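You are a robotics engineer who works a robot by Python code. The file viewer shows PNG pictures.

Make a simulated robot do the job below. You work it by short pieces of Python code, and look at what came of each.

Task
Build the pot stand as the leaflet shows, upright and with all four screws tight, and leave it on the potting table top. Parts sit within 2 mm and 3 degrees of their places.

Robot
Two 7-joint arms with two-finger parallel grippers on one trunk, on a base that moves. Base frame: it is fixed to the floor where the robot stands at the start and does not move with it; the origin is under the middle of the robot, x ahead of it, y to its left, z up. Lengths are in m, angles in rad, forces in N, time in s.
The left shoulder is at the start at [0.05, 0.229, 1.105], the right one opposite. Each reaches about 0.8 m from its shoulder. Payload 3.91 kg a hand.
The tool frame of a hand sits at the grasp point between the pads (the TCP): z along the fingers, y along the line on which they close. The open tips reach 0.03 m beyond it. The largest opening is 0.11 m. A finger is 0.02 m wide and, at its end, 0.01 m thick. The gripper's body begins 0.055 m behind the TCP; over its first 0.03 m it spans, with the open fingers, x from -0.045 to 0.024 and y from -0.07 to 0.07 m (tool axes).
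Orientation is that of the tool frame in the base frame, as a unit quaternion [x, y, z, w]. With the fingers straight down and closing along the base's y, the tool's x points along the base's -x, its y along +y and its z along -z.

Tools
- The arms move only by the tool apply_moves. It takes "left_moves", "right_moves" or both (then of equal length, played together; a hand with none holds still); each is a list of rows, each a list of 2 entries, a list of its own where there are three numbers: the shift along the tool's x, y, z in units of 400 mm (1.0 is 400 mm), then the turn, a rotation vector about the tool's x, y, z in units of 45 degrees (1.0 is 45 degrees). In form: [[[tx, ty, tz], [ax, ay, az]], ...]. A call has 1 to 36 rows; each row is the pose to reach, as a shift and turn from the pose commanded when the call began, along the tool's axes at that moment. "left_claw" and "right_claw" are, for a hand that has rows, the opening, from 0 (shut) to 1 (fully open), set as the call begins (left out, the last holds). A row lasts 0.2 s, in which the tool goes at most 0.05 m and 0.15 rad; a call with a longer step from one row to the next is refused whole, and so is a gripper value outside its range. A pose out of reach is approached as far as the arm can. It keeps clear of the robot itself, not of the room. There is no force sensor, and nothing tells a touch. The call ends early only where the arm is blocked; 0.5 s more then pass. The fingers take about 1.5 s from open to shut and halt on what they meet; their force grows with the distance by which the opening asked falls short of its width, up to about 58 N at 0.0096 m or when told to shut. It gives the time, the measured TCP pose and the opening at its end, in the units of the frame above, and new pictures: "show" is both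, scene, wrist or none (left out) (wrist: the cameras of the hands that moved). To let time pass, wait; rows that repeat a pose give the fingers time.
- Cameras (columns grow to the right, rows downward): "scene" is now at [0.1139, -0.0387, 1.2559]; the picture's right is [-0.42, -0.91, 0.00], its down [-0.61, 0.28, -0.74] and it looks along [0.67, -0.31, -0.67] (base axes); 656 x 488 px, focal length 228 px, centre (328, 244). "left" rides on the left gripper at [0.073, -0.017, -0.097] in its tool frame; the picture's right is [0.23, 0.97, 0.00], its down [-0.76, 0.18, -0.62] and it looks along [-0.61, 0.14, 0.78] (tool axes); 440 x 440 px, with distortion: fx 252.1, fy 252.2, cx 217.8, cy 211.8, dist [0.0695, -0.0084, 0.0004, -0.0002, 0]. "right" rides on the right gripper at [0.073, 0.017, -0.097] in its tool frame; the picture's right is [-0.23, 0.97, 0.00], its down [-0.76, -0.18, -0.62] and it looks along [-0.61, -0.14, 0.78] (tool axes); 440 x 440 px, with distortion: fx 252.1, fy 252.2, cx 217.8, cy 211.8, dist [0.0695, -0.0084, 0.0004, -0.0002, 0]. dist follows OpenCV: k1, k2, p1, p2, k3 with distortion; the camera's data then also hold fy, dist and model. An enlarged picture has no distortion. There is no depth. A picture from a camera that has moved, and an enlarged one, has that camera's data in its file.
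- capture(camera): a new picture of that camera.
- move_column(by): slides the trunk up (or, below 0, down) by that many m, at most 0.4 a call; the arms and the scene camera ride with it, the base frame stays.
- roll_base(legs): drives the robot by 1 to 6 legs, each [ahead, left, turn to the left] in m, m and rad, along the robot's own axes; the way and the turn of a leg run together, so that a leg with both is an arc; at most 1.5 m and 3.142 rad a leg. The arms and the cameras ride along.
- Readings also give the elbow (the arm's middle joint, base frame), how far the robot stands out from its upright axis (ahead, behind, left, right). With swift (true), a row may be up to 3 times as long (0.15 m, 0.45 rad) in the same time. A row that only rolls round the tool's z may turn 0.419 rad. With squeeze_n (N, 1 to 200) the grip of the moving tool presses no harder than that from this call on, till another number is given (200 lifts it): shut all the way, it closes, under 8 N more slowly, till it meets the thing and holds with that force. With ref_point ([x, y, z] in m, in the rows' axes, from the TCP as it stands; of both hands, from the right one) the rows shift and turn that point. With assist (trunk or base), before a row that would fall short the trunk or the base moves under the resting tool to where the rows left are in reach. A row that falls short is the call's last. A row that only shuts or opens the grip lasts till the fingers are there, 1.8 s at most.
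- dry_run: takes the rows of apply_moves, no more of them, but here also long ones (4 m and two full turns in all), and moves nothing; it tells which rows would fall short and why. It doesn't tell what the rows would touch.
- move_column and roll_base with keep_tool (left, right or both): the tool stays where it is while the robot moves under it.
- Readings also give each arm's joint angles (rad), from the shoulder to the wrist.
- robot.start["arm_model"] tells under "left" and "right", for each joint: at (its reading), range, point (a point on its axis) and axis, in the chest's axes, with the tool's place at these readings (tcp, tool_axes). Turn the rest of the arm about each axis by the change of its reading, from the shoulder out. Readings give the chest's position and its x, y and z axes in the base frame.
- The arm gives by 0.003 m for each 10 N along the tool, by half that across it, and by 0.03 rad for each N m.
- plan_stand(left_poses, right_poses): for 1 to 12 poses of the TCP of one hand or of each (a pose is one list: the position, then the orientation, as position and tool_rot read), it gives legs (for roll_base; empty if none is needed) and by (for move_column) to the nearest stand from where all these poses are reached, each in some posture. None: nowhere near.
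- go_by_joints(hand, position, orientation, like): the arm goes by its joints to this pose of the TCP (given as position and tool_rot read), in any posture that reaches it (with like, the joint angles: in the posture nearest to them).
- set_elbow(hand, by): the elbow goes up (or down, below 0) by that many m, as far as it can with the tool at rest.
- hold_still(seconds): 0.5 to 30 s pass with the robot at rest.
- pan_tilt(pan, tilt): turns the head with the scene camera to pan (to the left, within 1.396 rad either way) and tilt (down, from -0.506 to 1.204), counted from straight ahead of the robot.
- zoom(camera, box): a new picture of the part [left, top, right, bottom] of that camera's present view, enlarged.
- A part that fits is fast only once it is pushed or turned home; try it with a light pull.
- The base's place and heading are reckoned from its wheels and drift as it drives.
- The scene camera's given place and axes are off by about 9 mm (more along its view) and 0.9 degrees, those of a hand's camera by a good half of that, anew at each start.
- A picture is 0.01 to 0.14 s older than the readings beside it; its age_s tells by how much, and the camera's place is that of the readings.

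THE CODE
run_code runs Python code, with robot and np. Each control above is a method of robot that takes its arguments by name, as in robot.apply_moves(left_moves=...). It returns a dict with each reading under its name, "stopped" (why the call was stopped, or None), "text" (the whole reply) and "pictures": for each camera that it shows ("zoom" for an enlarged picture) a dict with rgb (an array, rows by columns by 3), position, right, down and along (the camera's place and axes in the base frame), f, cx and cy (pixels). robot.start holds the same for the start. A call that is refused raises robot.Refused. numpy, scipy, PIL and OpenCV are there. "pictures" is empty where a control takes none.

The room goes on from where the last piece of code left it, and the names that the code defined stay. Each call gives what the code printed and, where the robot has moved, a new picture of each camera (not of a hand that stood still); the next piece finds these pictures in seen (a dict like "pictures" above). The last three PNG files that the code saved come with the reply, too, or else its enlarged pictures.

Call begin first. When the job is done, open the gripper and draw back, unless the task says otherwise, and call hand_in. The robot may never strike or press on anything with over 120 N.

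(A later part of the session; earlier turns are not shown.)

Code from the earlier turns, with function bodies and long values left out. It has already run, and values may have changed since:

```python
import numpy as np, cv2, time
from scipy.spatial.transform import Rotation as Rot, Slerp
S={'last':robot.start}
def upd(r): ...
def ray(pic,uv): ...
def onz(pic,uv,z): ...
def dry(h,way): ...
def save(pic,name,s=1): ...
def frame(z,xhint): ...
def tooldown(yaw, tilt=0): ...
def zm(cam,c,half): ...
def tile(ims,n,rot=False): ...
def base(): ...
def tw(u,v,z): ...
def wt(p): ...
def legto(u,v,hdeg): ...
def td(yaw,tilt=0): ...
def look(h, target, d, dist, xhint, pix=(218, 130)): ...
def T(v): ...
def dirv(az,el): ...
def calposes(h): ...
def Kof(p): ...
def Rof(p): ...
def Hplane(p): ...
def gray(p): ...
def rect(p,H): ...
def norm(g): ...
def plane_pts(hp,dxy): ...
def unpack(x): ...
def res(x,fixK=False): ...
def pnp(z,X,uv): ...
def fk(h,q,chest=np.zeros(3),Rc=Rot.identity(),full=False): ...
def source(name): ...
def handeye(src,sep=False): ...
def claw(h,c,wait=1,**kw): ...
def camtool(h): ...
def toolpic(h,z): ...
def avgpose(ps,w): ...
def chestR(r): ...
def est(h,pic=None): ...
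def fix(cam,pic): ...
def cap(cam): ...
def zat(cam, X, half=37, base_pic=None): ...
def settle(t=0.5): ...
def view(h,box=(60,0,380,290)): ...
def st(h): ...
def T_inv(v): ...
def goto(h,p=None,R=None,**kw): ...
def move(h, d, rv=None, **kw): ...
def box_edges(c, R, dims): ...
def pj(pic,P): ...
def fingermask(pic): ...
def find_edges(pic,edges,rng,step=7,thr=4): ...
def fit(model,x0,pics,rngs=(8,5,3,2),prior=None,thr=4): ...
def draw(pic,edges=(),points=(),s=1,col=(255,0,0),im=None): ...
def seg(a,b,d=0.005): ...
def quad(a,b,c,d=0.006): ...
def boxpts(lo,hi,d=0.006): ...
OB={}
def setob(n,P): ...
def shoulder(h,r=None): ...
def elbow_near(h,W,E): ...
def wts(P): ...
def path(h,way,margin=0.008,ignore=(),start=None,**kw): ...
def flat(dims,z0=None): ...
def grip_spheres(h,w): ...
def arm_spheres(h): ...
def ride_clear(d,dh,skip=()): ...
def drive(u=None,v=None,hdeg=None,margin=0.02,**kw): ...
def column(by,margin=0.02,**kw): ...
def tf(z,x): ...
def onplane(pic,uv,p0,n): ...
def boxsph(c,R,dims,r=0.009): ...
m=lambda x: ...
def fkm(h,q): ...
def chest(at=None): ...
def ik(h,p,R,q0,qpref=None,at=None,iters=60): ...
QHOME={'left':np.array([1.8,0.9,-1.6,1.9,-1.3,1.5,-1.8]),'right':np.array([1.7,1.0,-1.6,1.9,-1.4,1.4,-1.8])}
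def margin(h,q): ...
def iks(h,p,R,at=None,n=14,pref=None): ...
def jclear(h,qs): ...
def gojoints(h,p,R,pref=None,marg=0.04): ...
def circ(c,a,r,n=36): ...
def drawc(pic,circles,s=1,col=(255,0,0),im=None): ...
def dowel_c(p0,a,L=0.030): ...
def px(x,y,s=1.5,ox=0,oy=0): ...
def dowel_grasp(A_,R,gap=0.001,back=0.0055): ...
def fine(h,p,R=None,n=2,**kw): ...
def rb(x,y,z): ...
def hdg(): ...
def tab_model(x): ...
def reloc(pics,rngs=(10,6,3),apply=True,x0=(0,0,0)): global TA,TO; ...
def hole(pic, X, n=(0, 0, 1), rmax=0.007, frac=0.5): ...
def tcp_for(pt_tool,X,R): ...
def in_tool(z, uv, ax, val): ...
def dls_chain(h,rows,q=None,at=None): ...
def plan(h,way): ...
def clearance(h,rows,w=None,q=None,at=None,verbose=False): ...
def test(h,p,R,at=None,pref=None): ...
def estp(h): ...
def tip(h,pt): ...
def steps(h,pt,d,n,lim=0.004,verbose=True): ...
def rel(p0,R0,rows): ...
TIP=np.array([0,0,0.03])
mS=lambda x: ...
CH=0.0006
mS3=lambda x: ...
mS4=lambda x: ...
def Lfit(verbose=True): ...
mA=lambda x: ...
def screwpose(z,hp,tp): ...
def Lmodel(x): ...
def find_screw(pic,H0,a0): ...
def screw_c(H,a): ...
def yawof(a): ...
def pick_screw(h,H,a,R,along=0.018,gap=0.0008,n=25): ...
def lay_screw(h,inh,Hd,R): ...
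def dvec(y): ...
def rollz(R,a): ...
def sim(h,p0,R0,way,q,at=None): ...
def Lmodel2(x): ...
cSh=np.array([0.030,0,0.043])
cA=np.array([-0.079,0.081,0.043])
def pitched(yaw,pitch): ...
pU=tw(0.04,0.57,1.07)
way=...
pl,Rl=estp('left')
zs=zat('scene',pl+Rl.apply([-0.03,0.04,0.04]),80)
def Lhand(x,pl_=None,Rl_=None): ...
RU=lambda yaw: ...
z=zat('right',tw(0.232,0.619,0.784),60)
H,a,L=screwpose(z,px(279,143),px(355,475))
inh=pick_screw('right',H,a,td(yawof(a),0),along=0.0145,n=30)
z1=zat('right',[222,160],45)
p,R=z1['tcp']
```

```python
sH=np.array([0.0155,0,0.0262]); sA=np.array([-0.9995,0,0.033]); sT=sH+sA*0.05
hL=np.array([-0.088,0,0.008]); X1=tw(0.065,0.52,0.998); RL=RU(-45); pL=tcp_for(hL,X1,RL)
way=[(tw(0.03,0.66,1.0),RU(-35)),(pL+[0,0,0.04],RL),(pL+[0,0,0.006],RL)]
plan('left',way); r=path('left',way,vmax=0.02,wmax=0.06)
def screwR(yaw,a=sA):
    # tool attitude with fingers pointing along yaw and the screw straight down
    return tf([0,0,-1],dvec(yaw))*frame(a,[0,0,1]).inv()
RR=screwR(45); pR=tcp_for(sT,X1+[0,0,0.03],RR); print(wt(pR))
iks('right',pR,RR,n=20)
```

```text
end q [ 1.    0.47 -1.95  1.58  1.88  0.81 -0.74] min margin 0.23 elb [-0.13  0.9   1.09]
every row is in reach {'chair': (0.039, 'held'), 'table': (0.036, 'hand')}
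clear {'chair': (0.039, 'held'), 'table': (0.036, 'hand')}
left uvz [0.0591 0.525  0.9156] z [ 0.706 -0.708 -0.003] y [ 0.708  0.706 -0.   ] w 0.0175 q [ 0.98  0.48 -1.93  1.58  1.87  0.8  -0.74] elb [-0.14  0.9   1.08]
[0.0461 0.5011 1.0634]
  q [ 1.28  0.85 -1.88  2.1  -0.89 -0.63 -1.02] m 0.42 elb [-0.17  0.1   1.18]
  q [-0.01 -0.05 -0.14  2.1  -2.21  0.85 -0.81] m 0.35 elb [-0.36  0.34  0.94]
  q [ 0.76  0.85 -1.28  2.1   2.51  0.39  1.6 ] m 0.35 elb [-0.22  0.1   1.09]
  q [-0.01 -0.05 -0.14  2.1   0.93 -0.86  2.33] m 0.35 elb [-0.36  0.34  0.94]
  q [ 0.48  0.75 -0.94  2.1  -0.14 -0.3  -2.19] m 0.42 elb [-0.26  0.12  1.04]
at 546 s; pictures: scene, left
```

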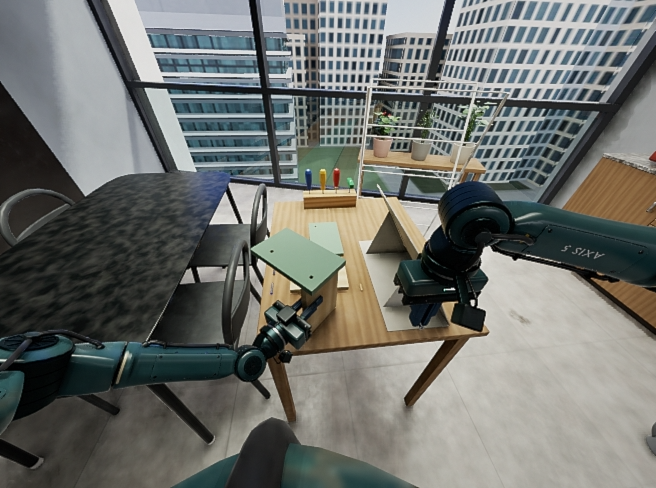

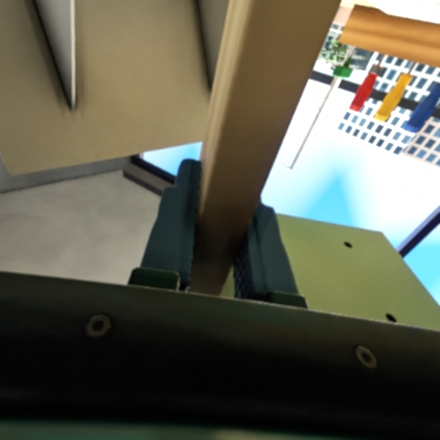

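```python
dev=steps('left',np.array([0.13,0,0.043]),[0,0,-0.002],6,lim=0.0017)
pl,Rl=estp('left'); X1=pl+Rl.apply(hL)
def setL(name='L'):
    p,R=estp('left'); setob(name,wts(p+R.apply(np.concatenate([boxpts(cSh-[0.1,0.009,0.065],cSh+[0.1,0.009,0.065]),boxpts(cA-[0.009,0.11,0.065],cA+[0.009,0.11,0.065])]))))
setL()
R=td(20,-14); C=X1+[0,0,0.17]; p=C-R.apply(camtool('right')[0])
way=[(tw(0.02,0.42,1.13),td(10,0)),(p,R)]; plan('right',way); path('right',way); settle()
z1=zat('right',X1,30); c,dd,e=hole(z1,X1,rmax=0.008); print(wt(c),dd,wt(X1),wt(z1['position']))
im=np.clip(255*(z1['rgb']/255.)**0.6,0,255).astype(np.uint8); save(im,'a.png',2)
```

```text
0 [0.0895 0.4951 0.783 ] dev mm [-0.   0.4 -0.2]
1 [0.0899 0.4953 0.7815] dev mm [0.4 0.6 0.3]
2 [0.0912 0.495  0.7791] dev mm [ 1.6  0.3 -0. ]
3 [0.0902 0.4951 0.7785] dev mm [0.6 0.4 1.4]
4 [0.0901 0.4948 0.7788] dev mm [0.5 0.1 3.6]
  end q [ 1.52  0.01 -1.46  0.85 -1.57  1.83 -2.65] min margin 0.18 elb [-0.06  0.33  1.23]
every row is in reach {'L': (0.031, 'finger')}
clear {'L': (0.031, 'finger')}
right uvz [0.1129 0.5225 1.058 ] z [-0.23  -0.083 -0.97 ] y [-0.34   0.941  0.   ] w 0.0057 q [ 1.53  0.01 -1.5   0.84 -1.53  1.82 -2.65] elb [-0.06  0.33  1.24]
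[0.0669 0.5186 0.9967] 0.00912191144825322 [0.065  0.5194 0.9967] [0.0662 0.5193 1.1665]
at 552 s; pictures: scene, right, left, a.png
```

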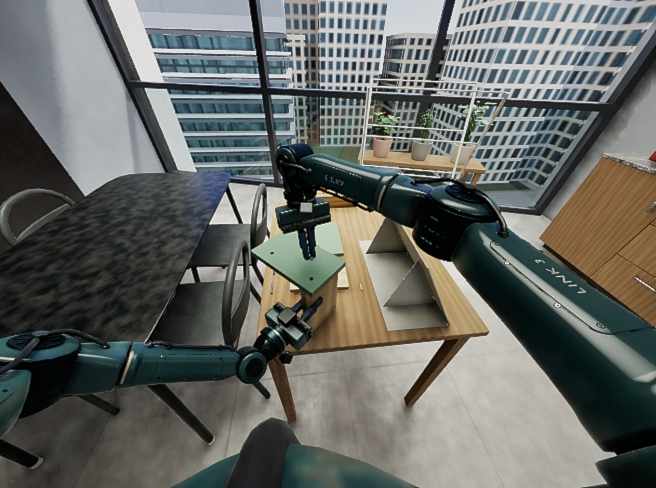

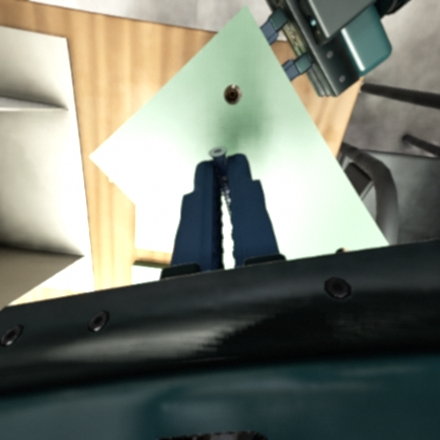

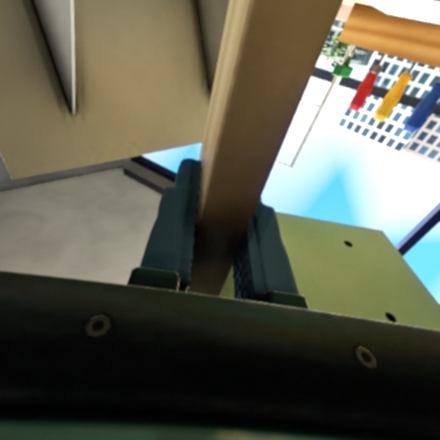

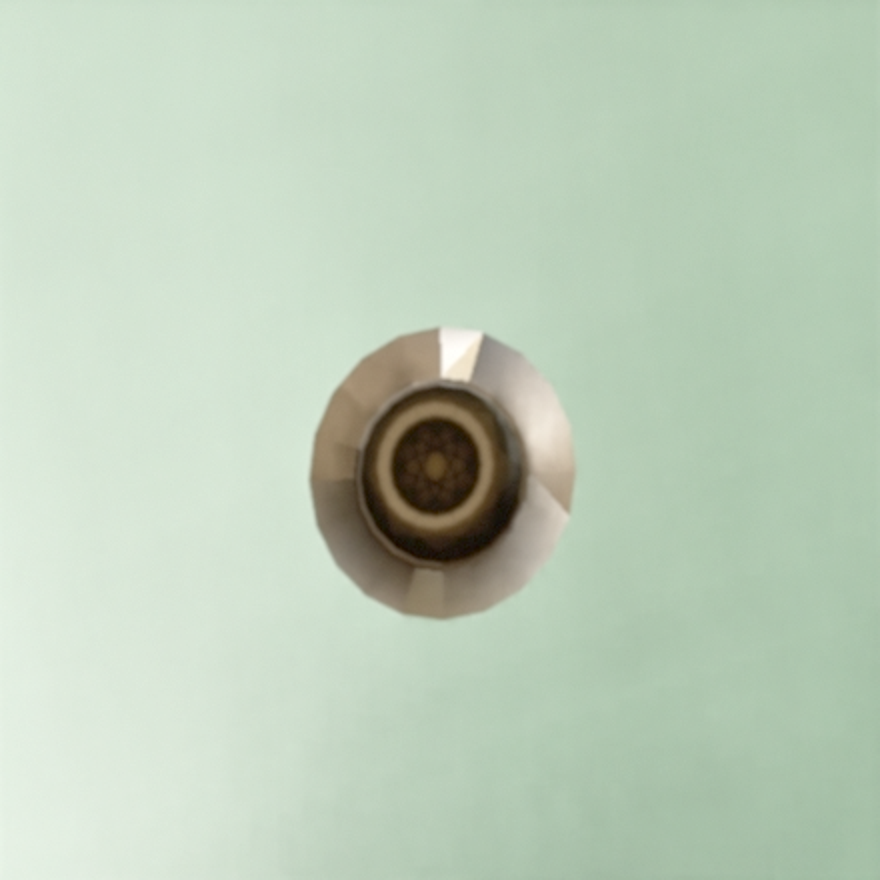

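```python
X1=onz(z1,px(443,473,2),0.9975); print(wt(X1))
r=move('right',[0,0,0.06])
pR=tcp_for(sT,X1+[0,0,0.08],RR)
r=gojoints('right',pR,RR,pref=[1.28,0.85,-1.88,2.1,-0.89,-0.63,-1.02],marg=0.03)
plan('right',[(tcp_for(sT,X1+[0,0,-0.022],RR),RR)])
```

```text
[0.0662 0.5195 0.9975]
clear {'L': (0.046, 'finger')}
right uvz [0.1124 0.5236 1.1201] z [-0.23  -0.082 -0.97 ] y [-0.34   0.94   0.001] w 0.0057 q [ 1.63 -0.   -1.46  0.81 -1.49  1.92 -2.65] elb [-0.06  0.34  1.27]
q [ 1.44  0.88 -1.89  2.18 -0.69 -0.62 -1.11] {'L': (0.048,), 'leaflet': (0.097,)} tcp range [0.0474 0.5006 1.0747] [0.1248 0.6008 1.1198]
Traceback (most recent call last):
  File "code115", line 4, in <module>
    r=gojoints('right',pR,RR,pref=[1.28,0.85,-1.88,2.1,-0.89,-0.63,-1.02],marg=0.03)
  File "code57", line 51, in gojoints
    r=upd(robot.go_by_joints(hand=h,position=p.tolist(),orientation=R.as_quat().tolist(),like=q.tolist())); print(r['stopped']); st(h); return r
          ~~~~~~~~~~~~~~~~~~^^^^^^^^^^^^^^^^^^^^^^^^^^^^^^^^^^^^^^^^^^^^^^^^^^^^^^^^^^^^^^^^^^^^^^^^^^^^^
Refused: it found no way there; nothing moved
at 553 s; pictures: scene, right
```

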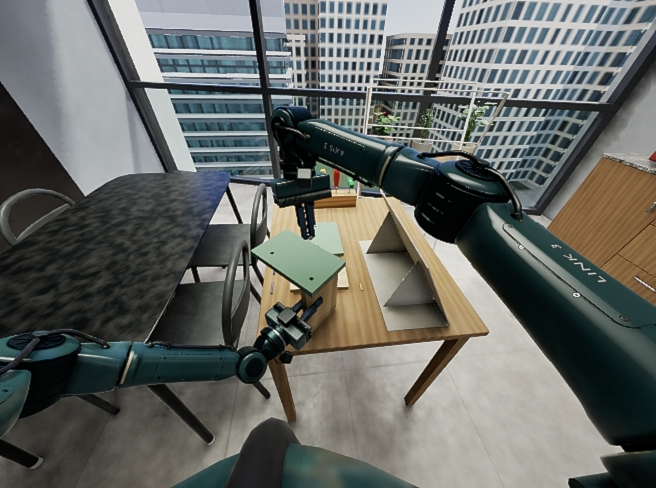

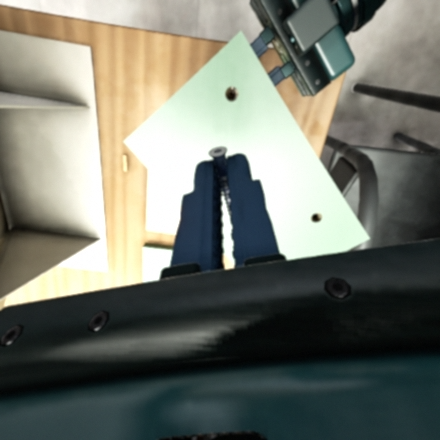

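```python
def jway(h,q1,q0=None,step=0.09):
    q0=np.array(S['last'][h+'_joint angles'] if q0 is None else q0);q1=np.array(q1);n=int(np.abs(q1-q0).sum()/2/step)+3;c,Rc=chest()
    return [fk(h,q0+(q1-q0)*t,c,Rc) for t in np.linspace(0,1,n)[1:]]
q1,e=ik('right',pR,RR,[1.28,0.85,-1.88,2.1,-0.89,-0.63,-1.02],[1.28,0.85,-1.88,2.1,-0.89,-0.63,-1.02])
way=jway('right',q1); print(len(way))
plan('right',way+[(tcp_for(sT,X1+[0,0,-0.022],RR),RR)])
print(dry('right',[(pR,RR)]))
```

```text
45
  end q [ 0.18  0.54 -0.65  1.97 -2.45  0.21 -0.14] min margin 0.14 elb [-0.31  0.17  0.98]
every row is in reach {'L': (0.003, 'finger')}
every row is in reach
at 553 s; pictures: scene
```

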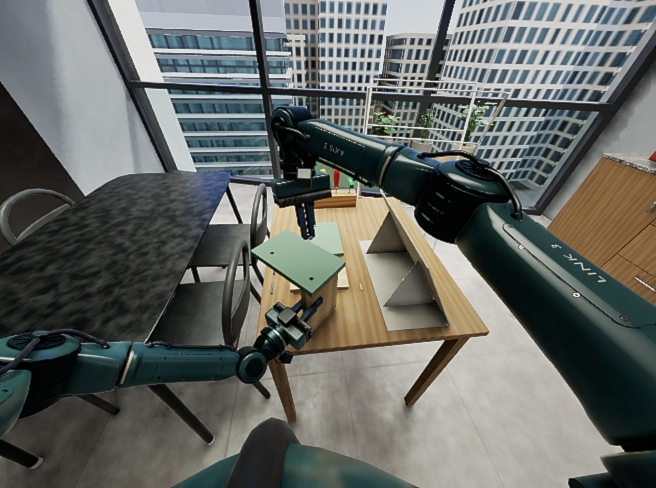

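```python
r=path('right',way)
goto('right',tcp_for(sT,X1+[0,0,0.015]-T(dvec(45))*0.02,RR),RR); settle()
z1=zat('right',X1,60); p,R=z1['tcp']; zs=zat('scene',X1+[0,0,0.02],25)
cs=screw_c(p+R.apply(sH),R.apply(sA))+[(X1,[0,0,1],0.0057)]
save(tile([drawc(z1,cs,1.5),drawc(zs,cs,1.35)],2),'a.png')
```

```text
clear {'L': (0.048, 'finger')}
right uvz [0.0476 0.4985 1.1115] z [ 0.709  0.705 -0.031] y [ 0.705 -0.709 -0.005] w 0.0057 q [ 0.25  0.46 -0.49  2.18 -2.48  0.56 -0.03] elb [-0.29  0.19  0.98]
clear {'L': (0.04, 'finger')}
right uvz [0.0329 0.4872 1.0479] z [ 0.708  0.706 -0.033] y [ 0.706 -0.708  0.01 ] w 0.0057 q [ 0.13  0.56 -0.56  2.11 -2.47  0.32 -0.1 ] elb [-0.32  0.16  0.98]
at 564 s; pictures: scene, right, a.png
```

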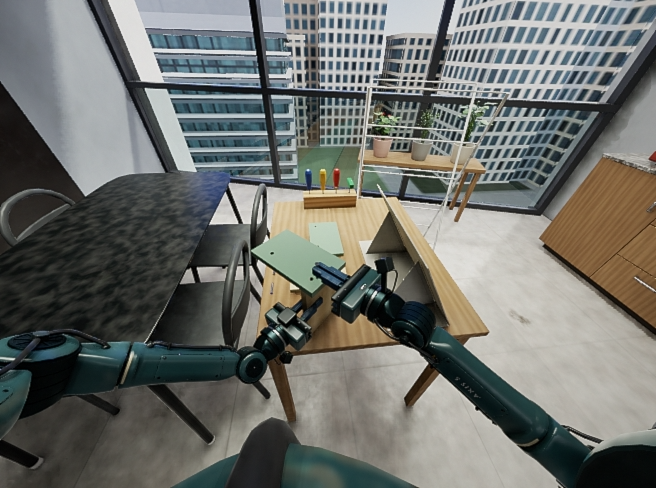

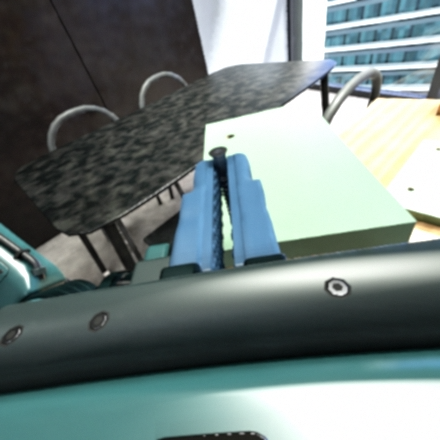

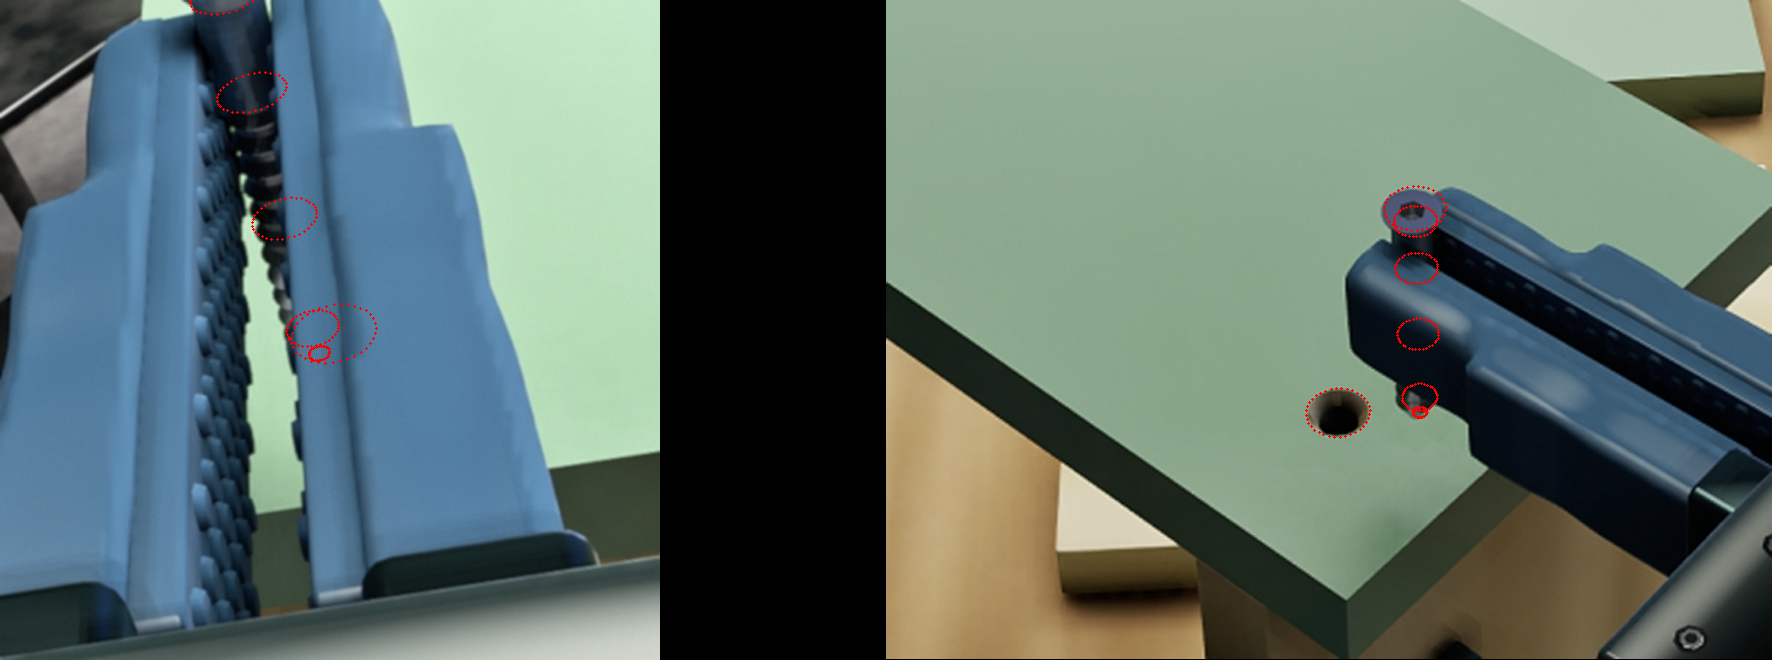

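```python
tgt=X1+T([0,-0.0005,0])
fine('right',tcp_for(sT,tgt+[0,0,0.006],RR),RR)
move('right',T_inv(tgt+[0,0,0.003]-tip('right',sT)),quiet=True,hold=1)
dev=steps('right',sT,[0,0,-0.0025],12,lim=0.0022)
zs=zat('scene',X1+[0,0,0.02],25); save(zs,'a.png'); st('left')
```

```text
right uvz [0.0478 0.5003 1.039 ] z [ 0.707  0.707 -0.031] y [ 0.707 -0.707 -0.002] w 0.0057 q [ 0.18  0.52 -0.6   2.04 -2.46  0.31 -0.12] elb [-0.31  0.18  0.98]
0 [0.0656 0.5186 0.9983] dev mm [-0.  -0.8 -0.4]
1 [0.0657 0.5187 0.9956] dev mm [ 0.1 -0.7 -0.7]
2 [0.066  0.5186 0.993 ] dev mm [ 0.4 -0.8 -0.7]
3 [0.0664 0.5191 0.9904] dev mm [ 0.7 -0.3 -0.8]
4 [0.0655 0.5198 0.9891] dev mm [-0.2  0.4  0.3]
5 [0.0669 0.5185 0.9858] dev mm [ 1.2 -0.9 -0.4]
6 [0.0661 0.5185 0.9828] dev mm [ 0.5 -0.9 -0.9]
7 [0.0661 0.5195 0.9803] dev mm [ 0.5  0.1 -0.9]
8 [0.066  0.519  0.9783] dev mm [ 0.4 -0.4 -0.4]
9 [0.066  0.5188 0.9779] dev mm [ 0.3 -0.6  1.7]
10 [0.066  0.5197 0.9768] dev mm [0.4 0.3 3.1]
left uvz [0.0605 0.5256 0.9089] z [ 0.709 -0.705  0.018] y [0.705 0.709 0.003] w 0.0176 q [ 0.98  0.46 -1.96  1.54  1.84  0.83 -0.7 ] elb [-0.13  0.89  1.08]
at 572 s; pictures: scene, right, left, a.png
```

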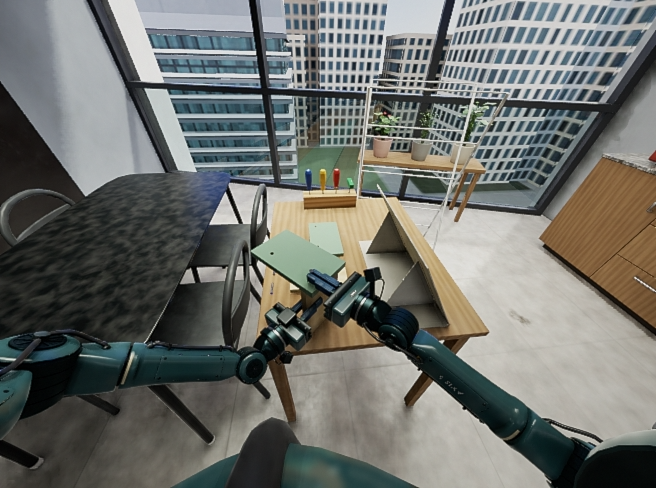

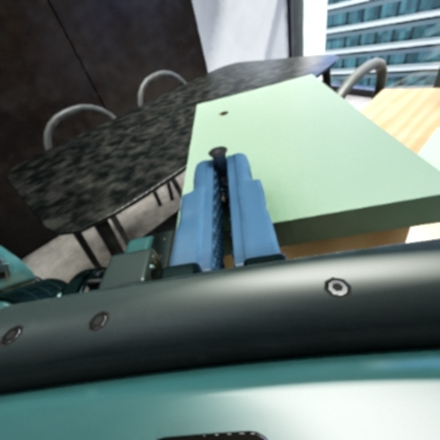

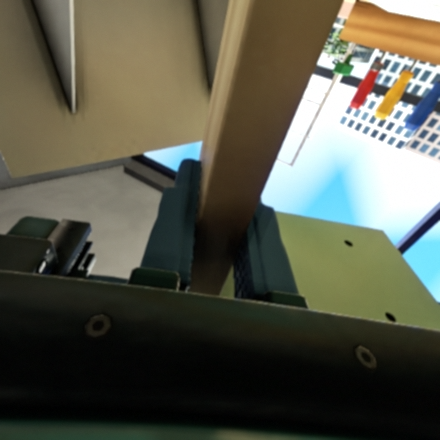

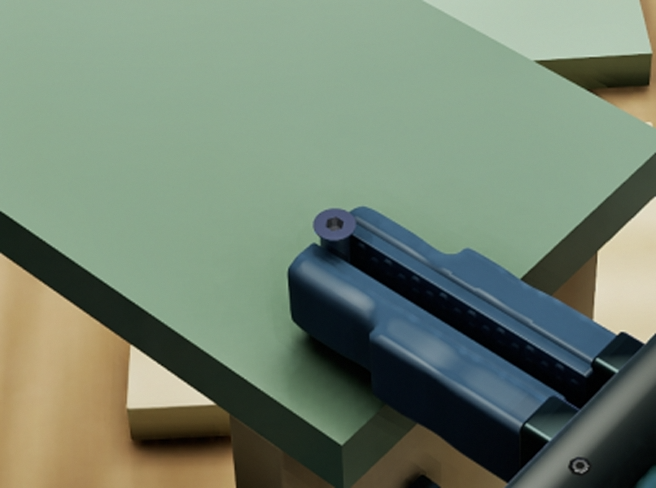

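```python
move('right',[0,0,0.002],quiet=True,hold=1,margin=-1)
claw('right',0.25); move('right',-dvec(45)*0.045+[0,0,0.01],vmax=0.012,margin=-1); move('left',[0,0,0.0015],hold=1,ignore=('L',)); settle()
z1=zat('right',X1+[0,0,0.015],45); zs=zat('scene',X1+[0,0,0.02],25)
cs=screw_c(X1+[0,0,0.0295],np.array([0,0,-1.]))[:3]+[(X1,[0,0,1],0.0057)]
save(tile([drawc(z1,cs,1.5),drawc(zs,cs,1.35)],2),'a.png')
```

```text
clear {'L': (0.006, 'finger')}
right uvz [0.016  0.4686 1.0205] z [ 0.707  0.706 -0.037] y [ 0.706 -0.708 -0.003] w 0.0277 q [ 0.05  0.66 -0.58  2.11 -2.41  0.2  -0.15] elb [-0.34  0.13  1.  ]
clear {'L': (-0.004, 'held'), 'table': (0.028, 'hand')}
left uvz [0.0599 0.5255 0.9099] z [ 0.711 -0.703  0.022] y [0.703 0.711 0.006] w 0.0177 q [ 0.98  0.46 -1.96  1.54  1.84  0.84 -0.7 ] elb [-0.13  0.89  1.08]
at 575 s; pictures: scene, right, left, a.png
```

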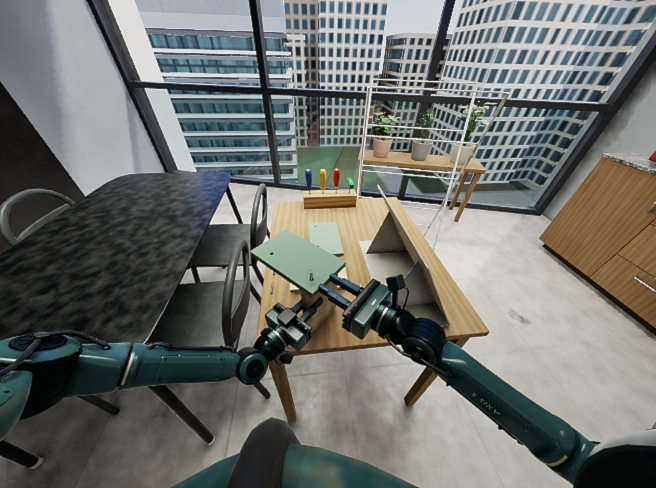

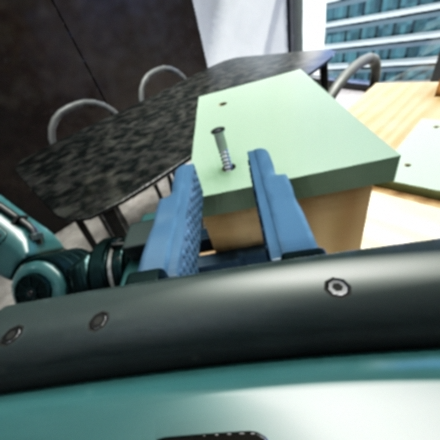

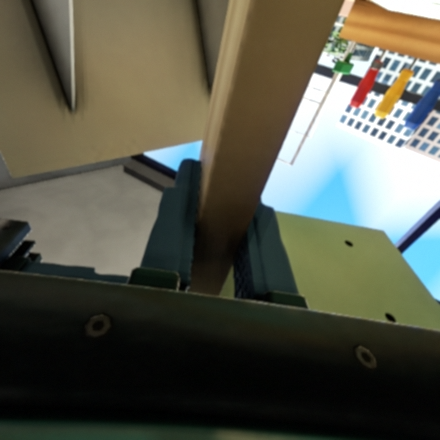

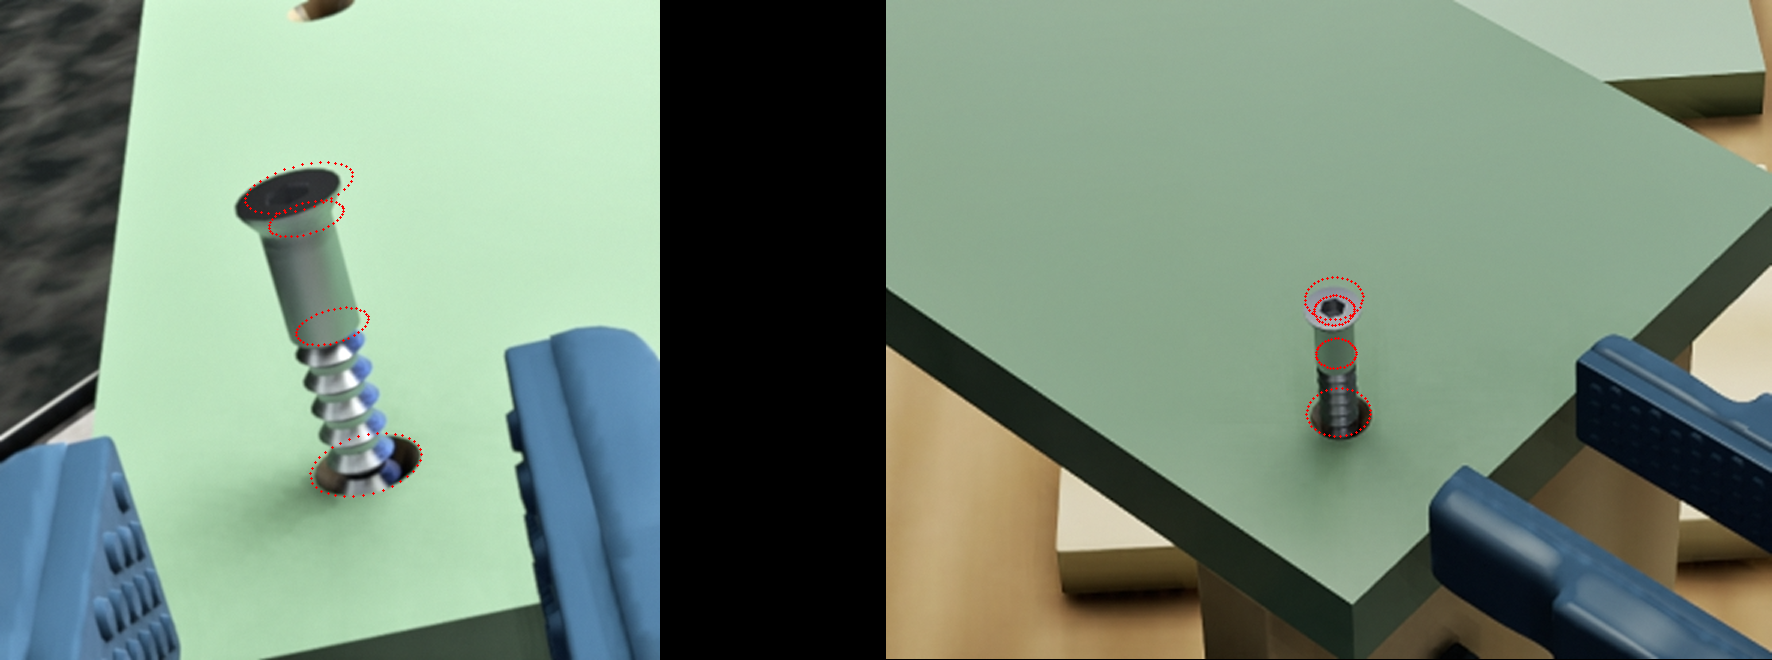

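```python
OB.pop('L')
move('left',[0,0,0.007],hold=2); fine('left',pL+[0,0,0.003],RL)
move('left',T_inv(pL-[0,0,0.0018]-estp('left')[0]),hold=2); setL()
pl,Rl=estp('left')
move('right',[-0.01,-0.01,0.09],quiet=True)
RT=td(40,0); pT=tw(0.066,0.519,1.11)
q1,e=ik('right',pT,RT,QHOME['right'],QHOME['right']); print(q1,e)
way=jway('right',q1); plan('right',way); print(jclear('right',np.linspace(S['last']['right_joint angles'],q1,20))[0])
```

```text
clear {'table': (0.034, 'hand')}
left uvz [0.059  0.5247 0.9138] z [ 0.706 -0.708 -0.004] y [ 0.708  0.706 -0.001] w 0.0177 q [ 1.    0.48 -1.95  1.58  1.88  0.81 -0.74] elb [-0.13  0.9   1.08]
left uvz [0.0617 0.5255 0.9129] z [ 0.707 -0.707  0.002] y [0.707 0.707 0.001] w 0.0177 q [ 0.99  0.47 -1.95  1.56  1.86  0.81 -0.72] elb [-0.13  0.9   1.08]
clear {'table': (0.03, 'hand')}
left uvz [0.0579 0.5264 0.9094] z [ 0.708 -0.706  0.013] y [0.706 0.708 0.002] w 0.0177 q [ 0.98  0.47 -1.95  1.56  1.84  0.83 -0.71] elb [-0.14  0.9   1.08]
[ 1.7195  0.27   -1.6124  1.4376 -1.4284  1.5879 -2.6828] 2.618455766672135e-16
  end q [ 1.59  0.26 -1.43  1.44 -1.57  1.72 -2.67] min margin 0.2 elb [-0.07  0.25  1.26]
every row is in reach {'L': (0.032, 'finger')}
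{'leaflet': (0.09,), 'L': (0.032,)}
at 579 s; pictures: scene, right, left
```

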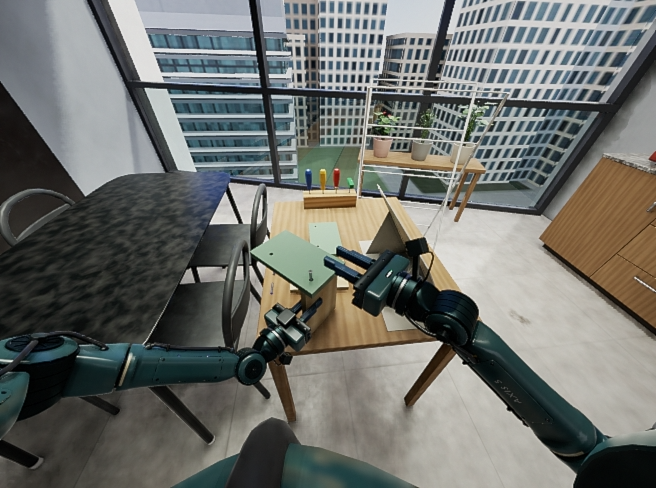

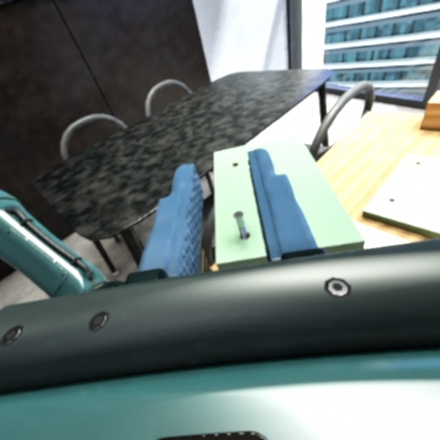

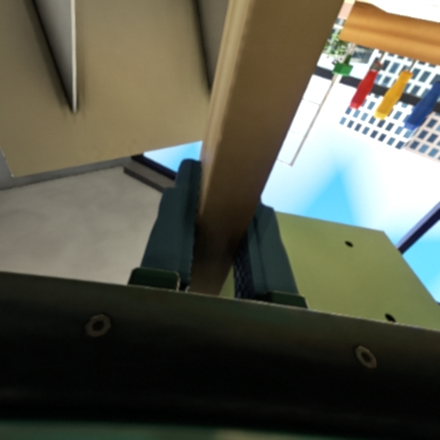

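```python
setob('screw',seg([0.066,0.519,1.0],[0.066,0.519,1.03]))
move('right',[0.01,0.01,0.04],quiet=True)
pT=tw(0.066,0.519,1.13); q1,e=ik('right',pT,RT,QHOME['right'],QHOME['right'])
path('right',jway('right',q1)); settle()
zr=view('right',(40,0,400,280)); zs=zat('scene',tw(0.12,0.54,0.93),55)
pl,Rl=estp('left')
mL=lambda x:Lhand(0,pl+Rl.apply(x[:3]),Rl*Rot.from_rotvec(x[3:6]))
x=fit(mL,np.zeros(6),[zr,zs],rngs=(8,4,2)); print(x, 'up axis',T_inv((Rl*Rot.from_rotvec(x[3:6])).apply([-1,0,0])))
z1=zat('right',X1+[0,0,0.02],30)
save(tile([draw(zr,mL(x)),draw(zs,mL(x)),z1],3),'a.png',1.2)
```

```text
clear {'L': (0.054, 'finger'), 'screw': (0.041, 'finger')}
right uvz [0.0655 0.519  1.1303] z [ 0.002  0.006 -1.   ] y [-0.637  0.771  0.003] w 0.0277 q [ 1.59  0.26 -1.37  1.43 -1.58  1.77 -2.66] elb [-0.07  0.25  1.26]
n 386 med px 0.33
[-0.0025 -0.0007 -0.0015 -0.0012  0.0152 -0.0001] up axis [-0.0018 -0.002   1.    ]
at 591 s; pictures: scene, right
```

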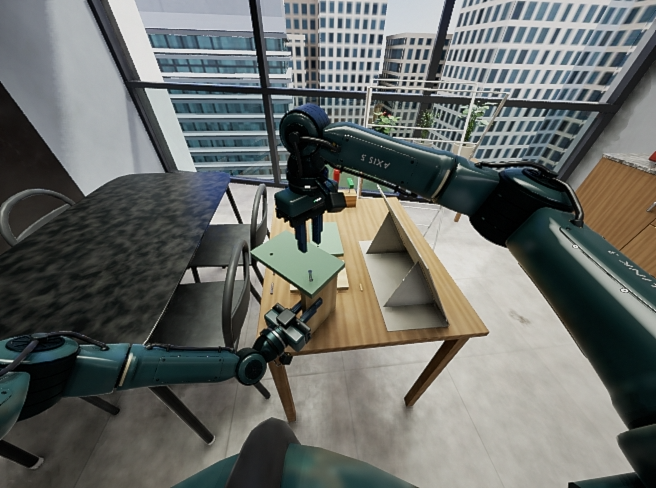

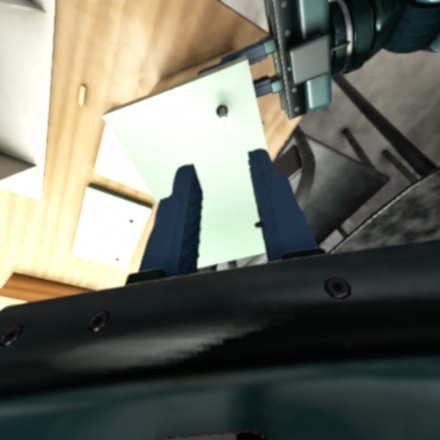

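```python
goto('right',tw(0.066,0.519,1.085),td(50,0),claw=0.3); settle(); z2=zat('right',X1+[0,0,0.025],37)
cs=screw_c(X1+[0,0,0.0295],np.array([0,0,-1.]))[:2]+[(X1,[0,0,1],0.0057)]
save(tile([drawc(z1,cs,1.5),drawc(z2,cs,1.5)],2),'a.png')
```

```text
clear {'L': (0.057, 'finger'), 'screw': (0.032, 'finger')}
right uvz [0.0657 0.5183 1.0859] z [ 0.001 -0.002 -1.   ] y [-0.768  0.64  -0.002] w 0.0328 q [ 1.52  0.26 -1.42  1.45 -1.63  1.71 -2.85] elb [-0.07  0.25  1.24]
at 592 s; pictures: scene, right, a.png
```

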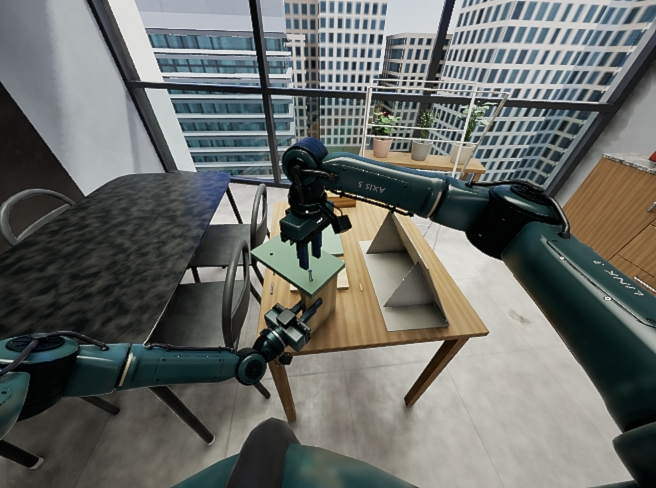

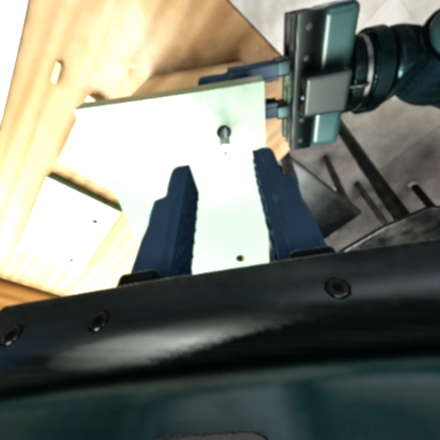

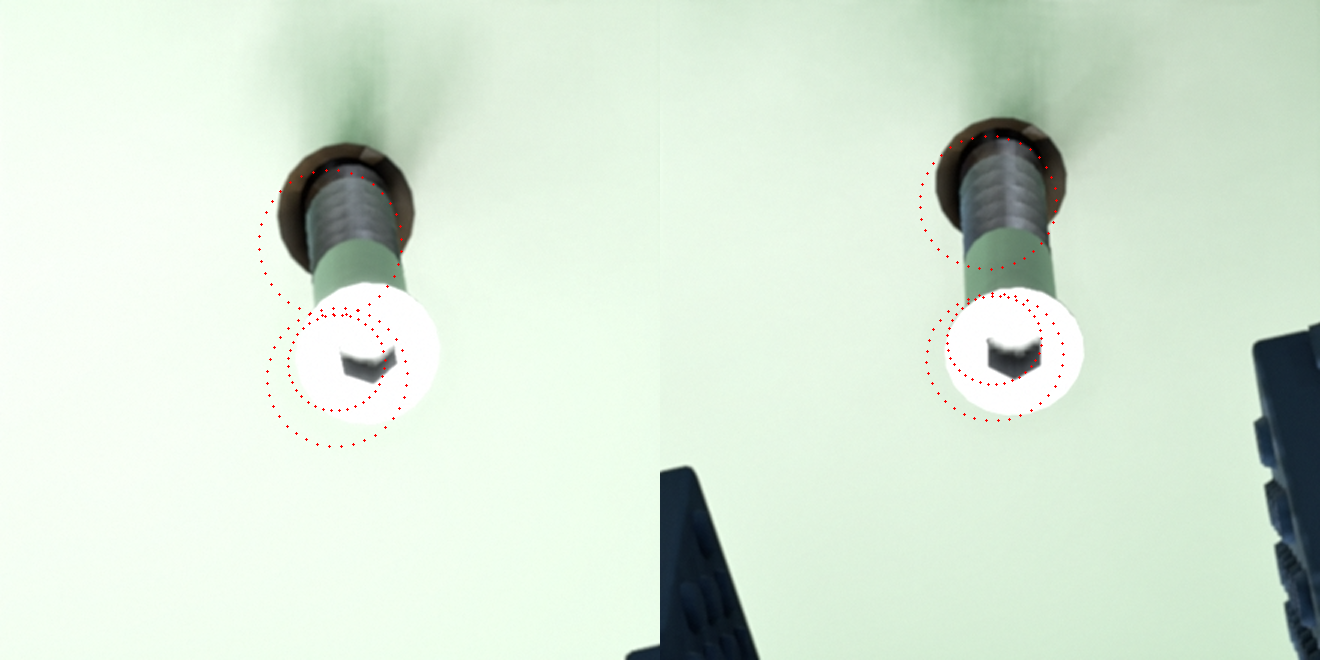

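```python
Xh=(onz(z1,px(346,213),0.998)+onz(z2,px(341,183),0.998))/2; print(wt(onz(z1,px(346,213),0.998)),wt(onz(z2,px(341,183),0.998)))
print(wt(onz(z1,px(368,353),1.028)),wt(onz(z2,px(355,351),1.028)))
Hd=onz(z2,px(355,351),1.028); ctr=(Hd+Xh)/2
OB.pop('screw')
def roll(h,ang,dz=0.0,step=0.35,pt=None,hold=0,**kw):
    # roll about the tool z (through pt), advancing dz along it; returns reply
    n=int(np.ceil(abs(ang)/step));pt=np.zeros(3) if pt is None else np.array([pt[0],pt[1],0]);rows=[]
    for i in range(1,n+1):
        a=ang*i/n;sh=pt-Rot.from_euler('z',a).apply(pt)+[0,0,dz*i/n]
        rows.append([(sh/0.4).tolist(),[0,0,a/(np.pi/4)]])
    rows+=rows[-1:]*hold
    r=upd(robot.apply_moves(**{h+'_moves':rows},**kw))
    ex=[l for l in r['text'].split('\n') if 'short' in l or 'blocked' in l]
    if r['stopped'] or ex: print('!!',r['stopped'],ex)
    return r
fine('right',np.array([ctr[0],ctr[1],1.028-0.008+0.03]),td(50,0))
r=claw('right',0,squeeze_n=25); st('right')
move('right',[0,0,-0.0015],quiet=True,hold=1)
t0=tip('right',TIP)
for k in range(3):
    roll('right',np.radians(100),0.00083,step=0.2,hold=1); print(wt(tip('right',TIP)),S['last']['right_joint angles'][6],S['last']['right_grip_width'])
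claw('right',0.25); move('right',[0,0,0.035],quiet=True); roll('right',-np.radians(300)); settle(); st('right')
z3=zat('right',X1+[0,0,0.025],37)
save(drawc(z3,[(Hd,[0,0,1],0.005),(Xh,[0,0,1],0.0057)],1.5),'a.png')
```

```text
[0.0634 0.5195 0.998 ] [0.0641 0.5192 0.998 ]
[0.0634 0.5205 1.028 ] [0.0646 0.5201 1.028 ]
right uvz [0.0637 0.5193 1.0492] z [-0.001 -0.001 -1.   ] y [-0.767  0.642  0.   ] w 0.0328 q [ 1.47  0.27 -1.46  1.46 -1.68  1.65 -2.85] elb [-0.07  0.25  1.22]
right uvz [0.065  0.52   1.0508] z [ 0.    -0.002 -1.   ] y [-0.768  0.641 -0.001] w 0.0085 q [ 1.47  0.27 -1.45  1.46 -1.68  1.65 -2.85] elb [-0.07  0.25  1.22]
[0.0646 0.5194 1.0188] -1.101 0.0088
[0.0642 0.5201 1.0181] 0.632 0.0088
[0.065  0.5192 1.0161] 2.374 0.0087
right uvz [0.0652 0.5201 1.0809] z [ 0.003  0.001 -1.   ] y [-0.766  0.643 -0.002] w 0.0278 q [ 1.54  0.27 -1.46  1.46 -1.61  1.67 -2.84] elb [-0.07  0.25  1.24]
at 608 s; pictures: scene, right, a.png
```

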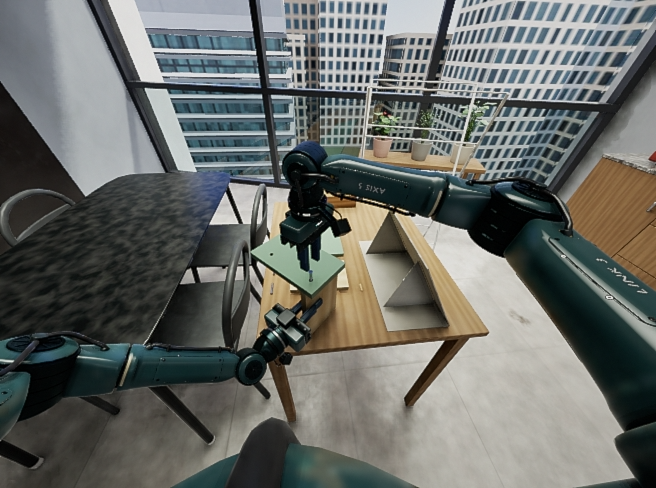

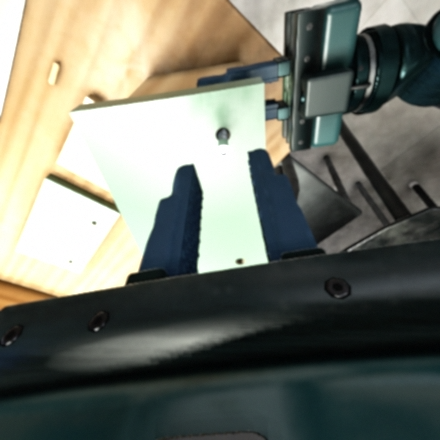

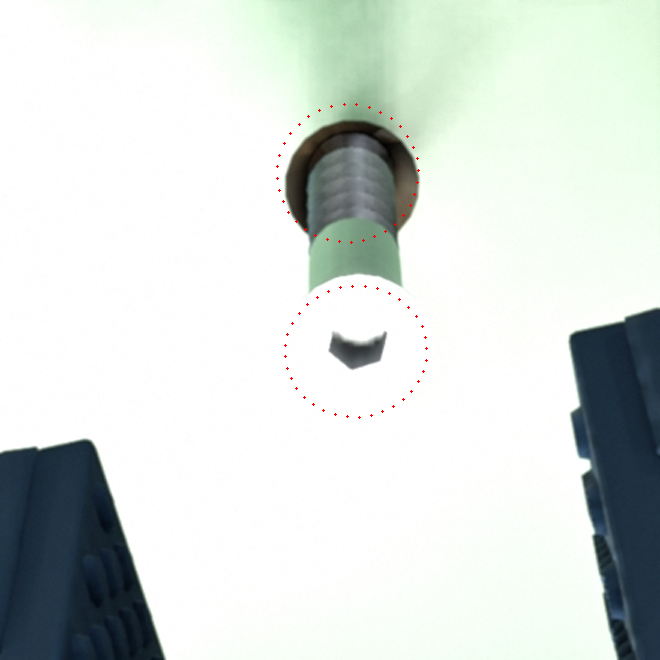

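```python
Xh=onz(z3,px(352,186),0.998)
def head_h(z,uv,Xh):
    o,d=ray(z,uv);e=d.copy();e[2]=0;t=((Xh-o)@e)/(d@e);return (o+d*t)[2]-Xh[2]
print(wt(Xh),head_h(z3,px(358,340),Xh))
def fstroke(h,n=25,ang=300,adv=0.0025,push=0.0):
    claw(h,0,squeeze_n=n); w0=S['last'][h+'_grip_width']; z0=tip(h,TIP)[2]
    roll(h,np.radians(ang),adv+push,step=0.25,hold=1); z1=tip(h,TIP); w1=S['last'][h+'_grip_width']
    claw(h,0.2); roll(h,-np.radians(ang),-push,step=0.4)
    print('stroke',round((z0-z1[2])*1e3,1),wt(z1),w0,w1)
fine('right',np.array([Xh[0],Xh[1],0.998+0.027-0.007+0.03]),td(50,0))
for k in range(3): fstroke('right')
move('right',[0,0,0.035],quiet=True); settle(); z3=zat('right',X1+[0,0,0.02],37); zs=zat('scene',X1+[0,0,0.01],20)
save(tile([drawc(z3,[(Xh+[0,0,0.0195],[0,0,1],0.005),(Xh,[0,0,1],0.0057)],1.5),drawc(zs,[(Xh+[0,0,0.0195],[0,0,1],0.005),(Xh,[0,0,1],0.0057)],1.35)],2),'a.png')
```

```text
[0.0643 0.5202 0.998 ] 0.028276001819481644
right uvz [0.0647 0.5213 1.0481] z [-0.006 -0.    -1.   ] y [-0.766  0.643  0.005] w 0.0278 q [ 1.49  0.27 -1.49  1.45 -1.65  1.62 -2.85] elb [-0.07  0.25  1.22]
stroke 2.3 [0.0646 0.5205 1.0154] 0.0086 0.0085
stroke 1.2 [0.0653 0.5207 1.0136] 0.0088 0.0088
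stroke 2.0 [0.0651 0.5205 1.0111] 0.0088 0.0084
at 640 s; pictures: scene, right, a.png
```

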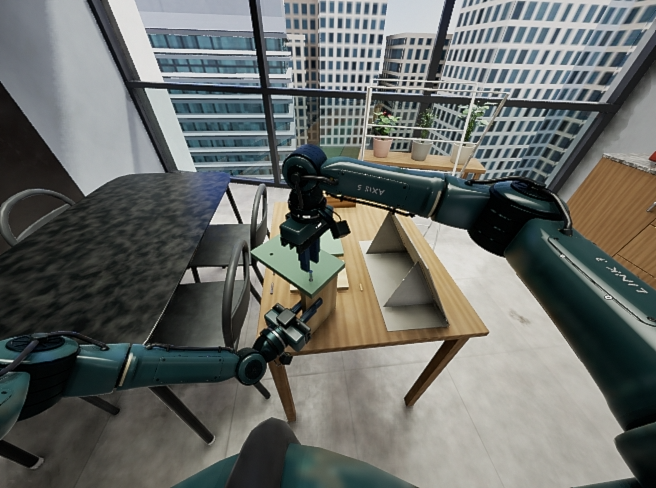

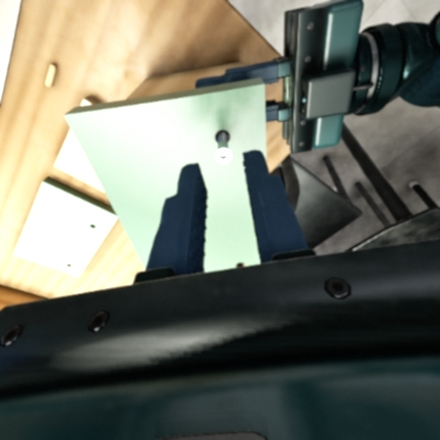

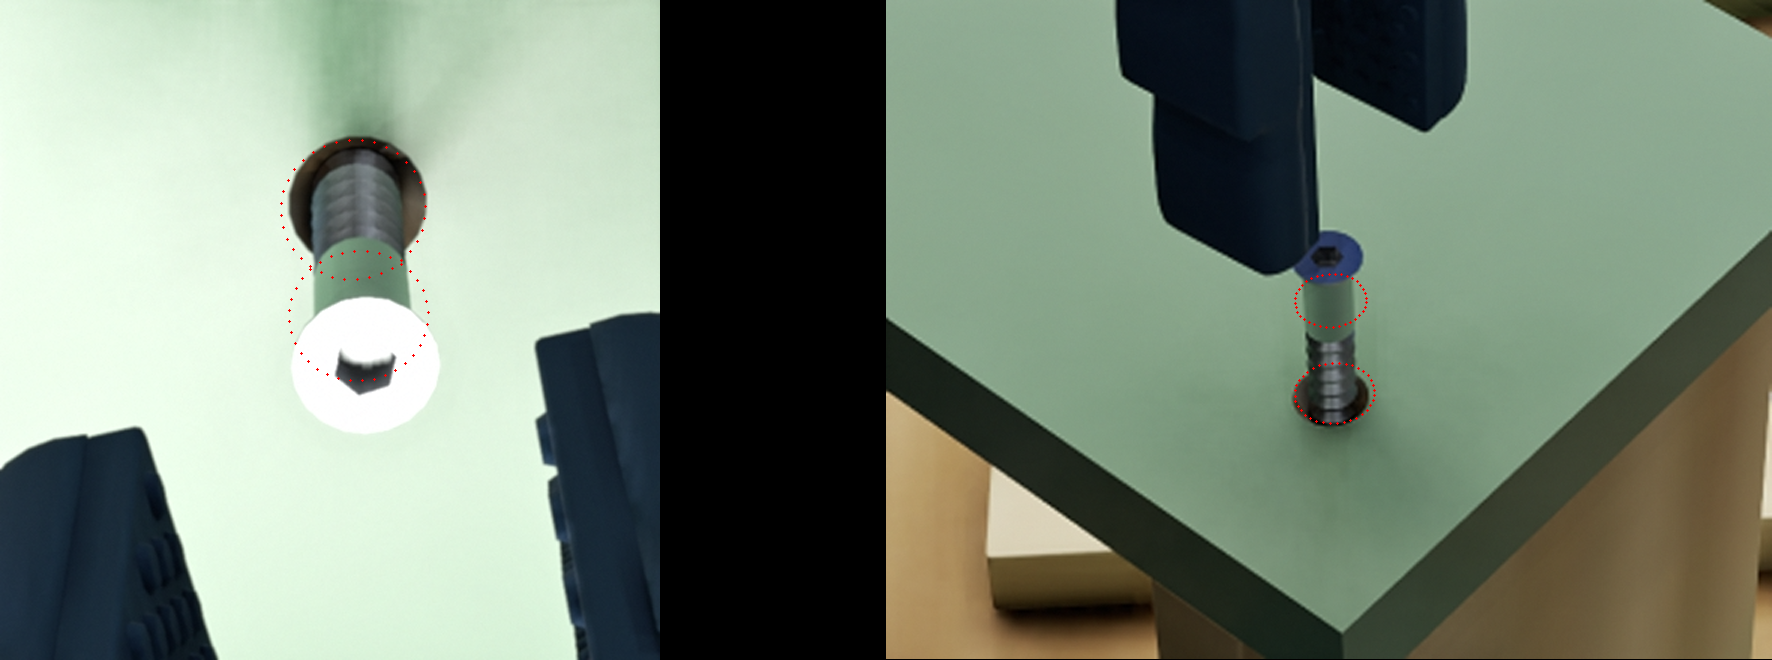

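```python
OB.pop('L',None)
path('right',[(tw(0.03,0.45,1.14),td(20,0)),(rb(0.31,-0.30,1.13),td(0,0))],claw=0.4)
way=[(est('left')[0]+[0,0,0.10],RU(-45)),(rb(0.44,0.20,1.12),RU(-20)),(rb(0.46,0.30,1.23),RU(0))]
plan('left',way); path('left',way,vmax=0.025,wmax=0.06)
r=drive(-0.39,0.1); r=drive(-0.37,-0.42); r=drive(0.02,-0.62)
```

```text
right uvz [-0.1105  0.2416  1.1312] z [ 0.002  0.002 -1.   ] y [0.    1.    0.002] w 0.0446 q [ 1.6   1.39 -1.33  2.32 -1.38  1.76 -2.21] elb [-0.3   0.02  1.26]
  end q [ 1.61  1.5  -1.72  2.5   2.86  1.01 -1.49] min margin 0.0 elb [-0.33  1.08  1.25]
every row is in reach {'table': (0.042, 'hand')}
clear {'table': (0.042, 'hand')}
left uvz [0.0467 0.8422 1.2316] z [ 1.     0.001 -0.007] y [-0.001  1.    -0.008] w 0.0177 q [ 0.28  0.06  0.28  2.48  0.3  -1.23 -0.12] elb [-0.27  0.8   0.96]
base [-0.3857  0.0989  0.    ] -0.32 None
ride clear {'leaflet': (0.054, 'left')}
base [-0.3713 -0.4147  0.    ] -0.44 None
base [ 0.0175 -0.6266  0.    ] -0.32 None
at 661 s; pictures: scene, right, left
```

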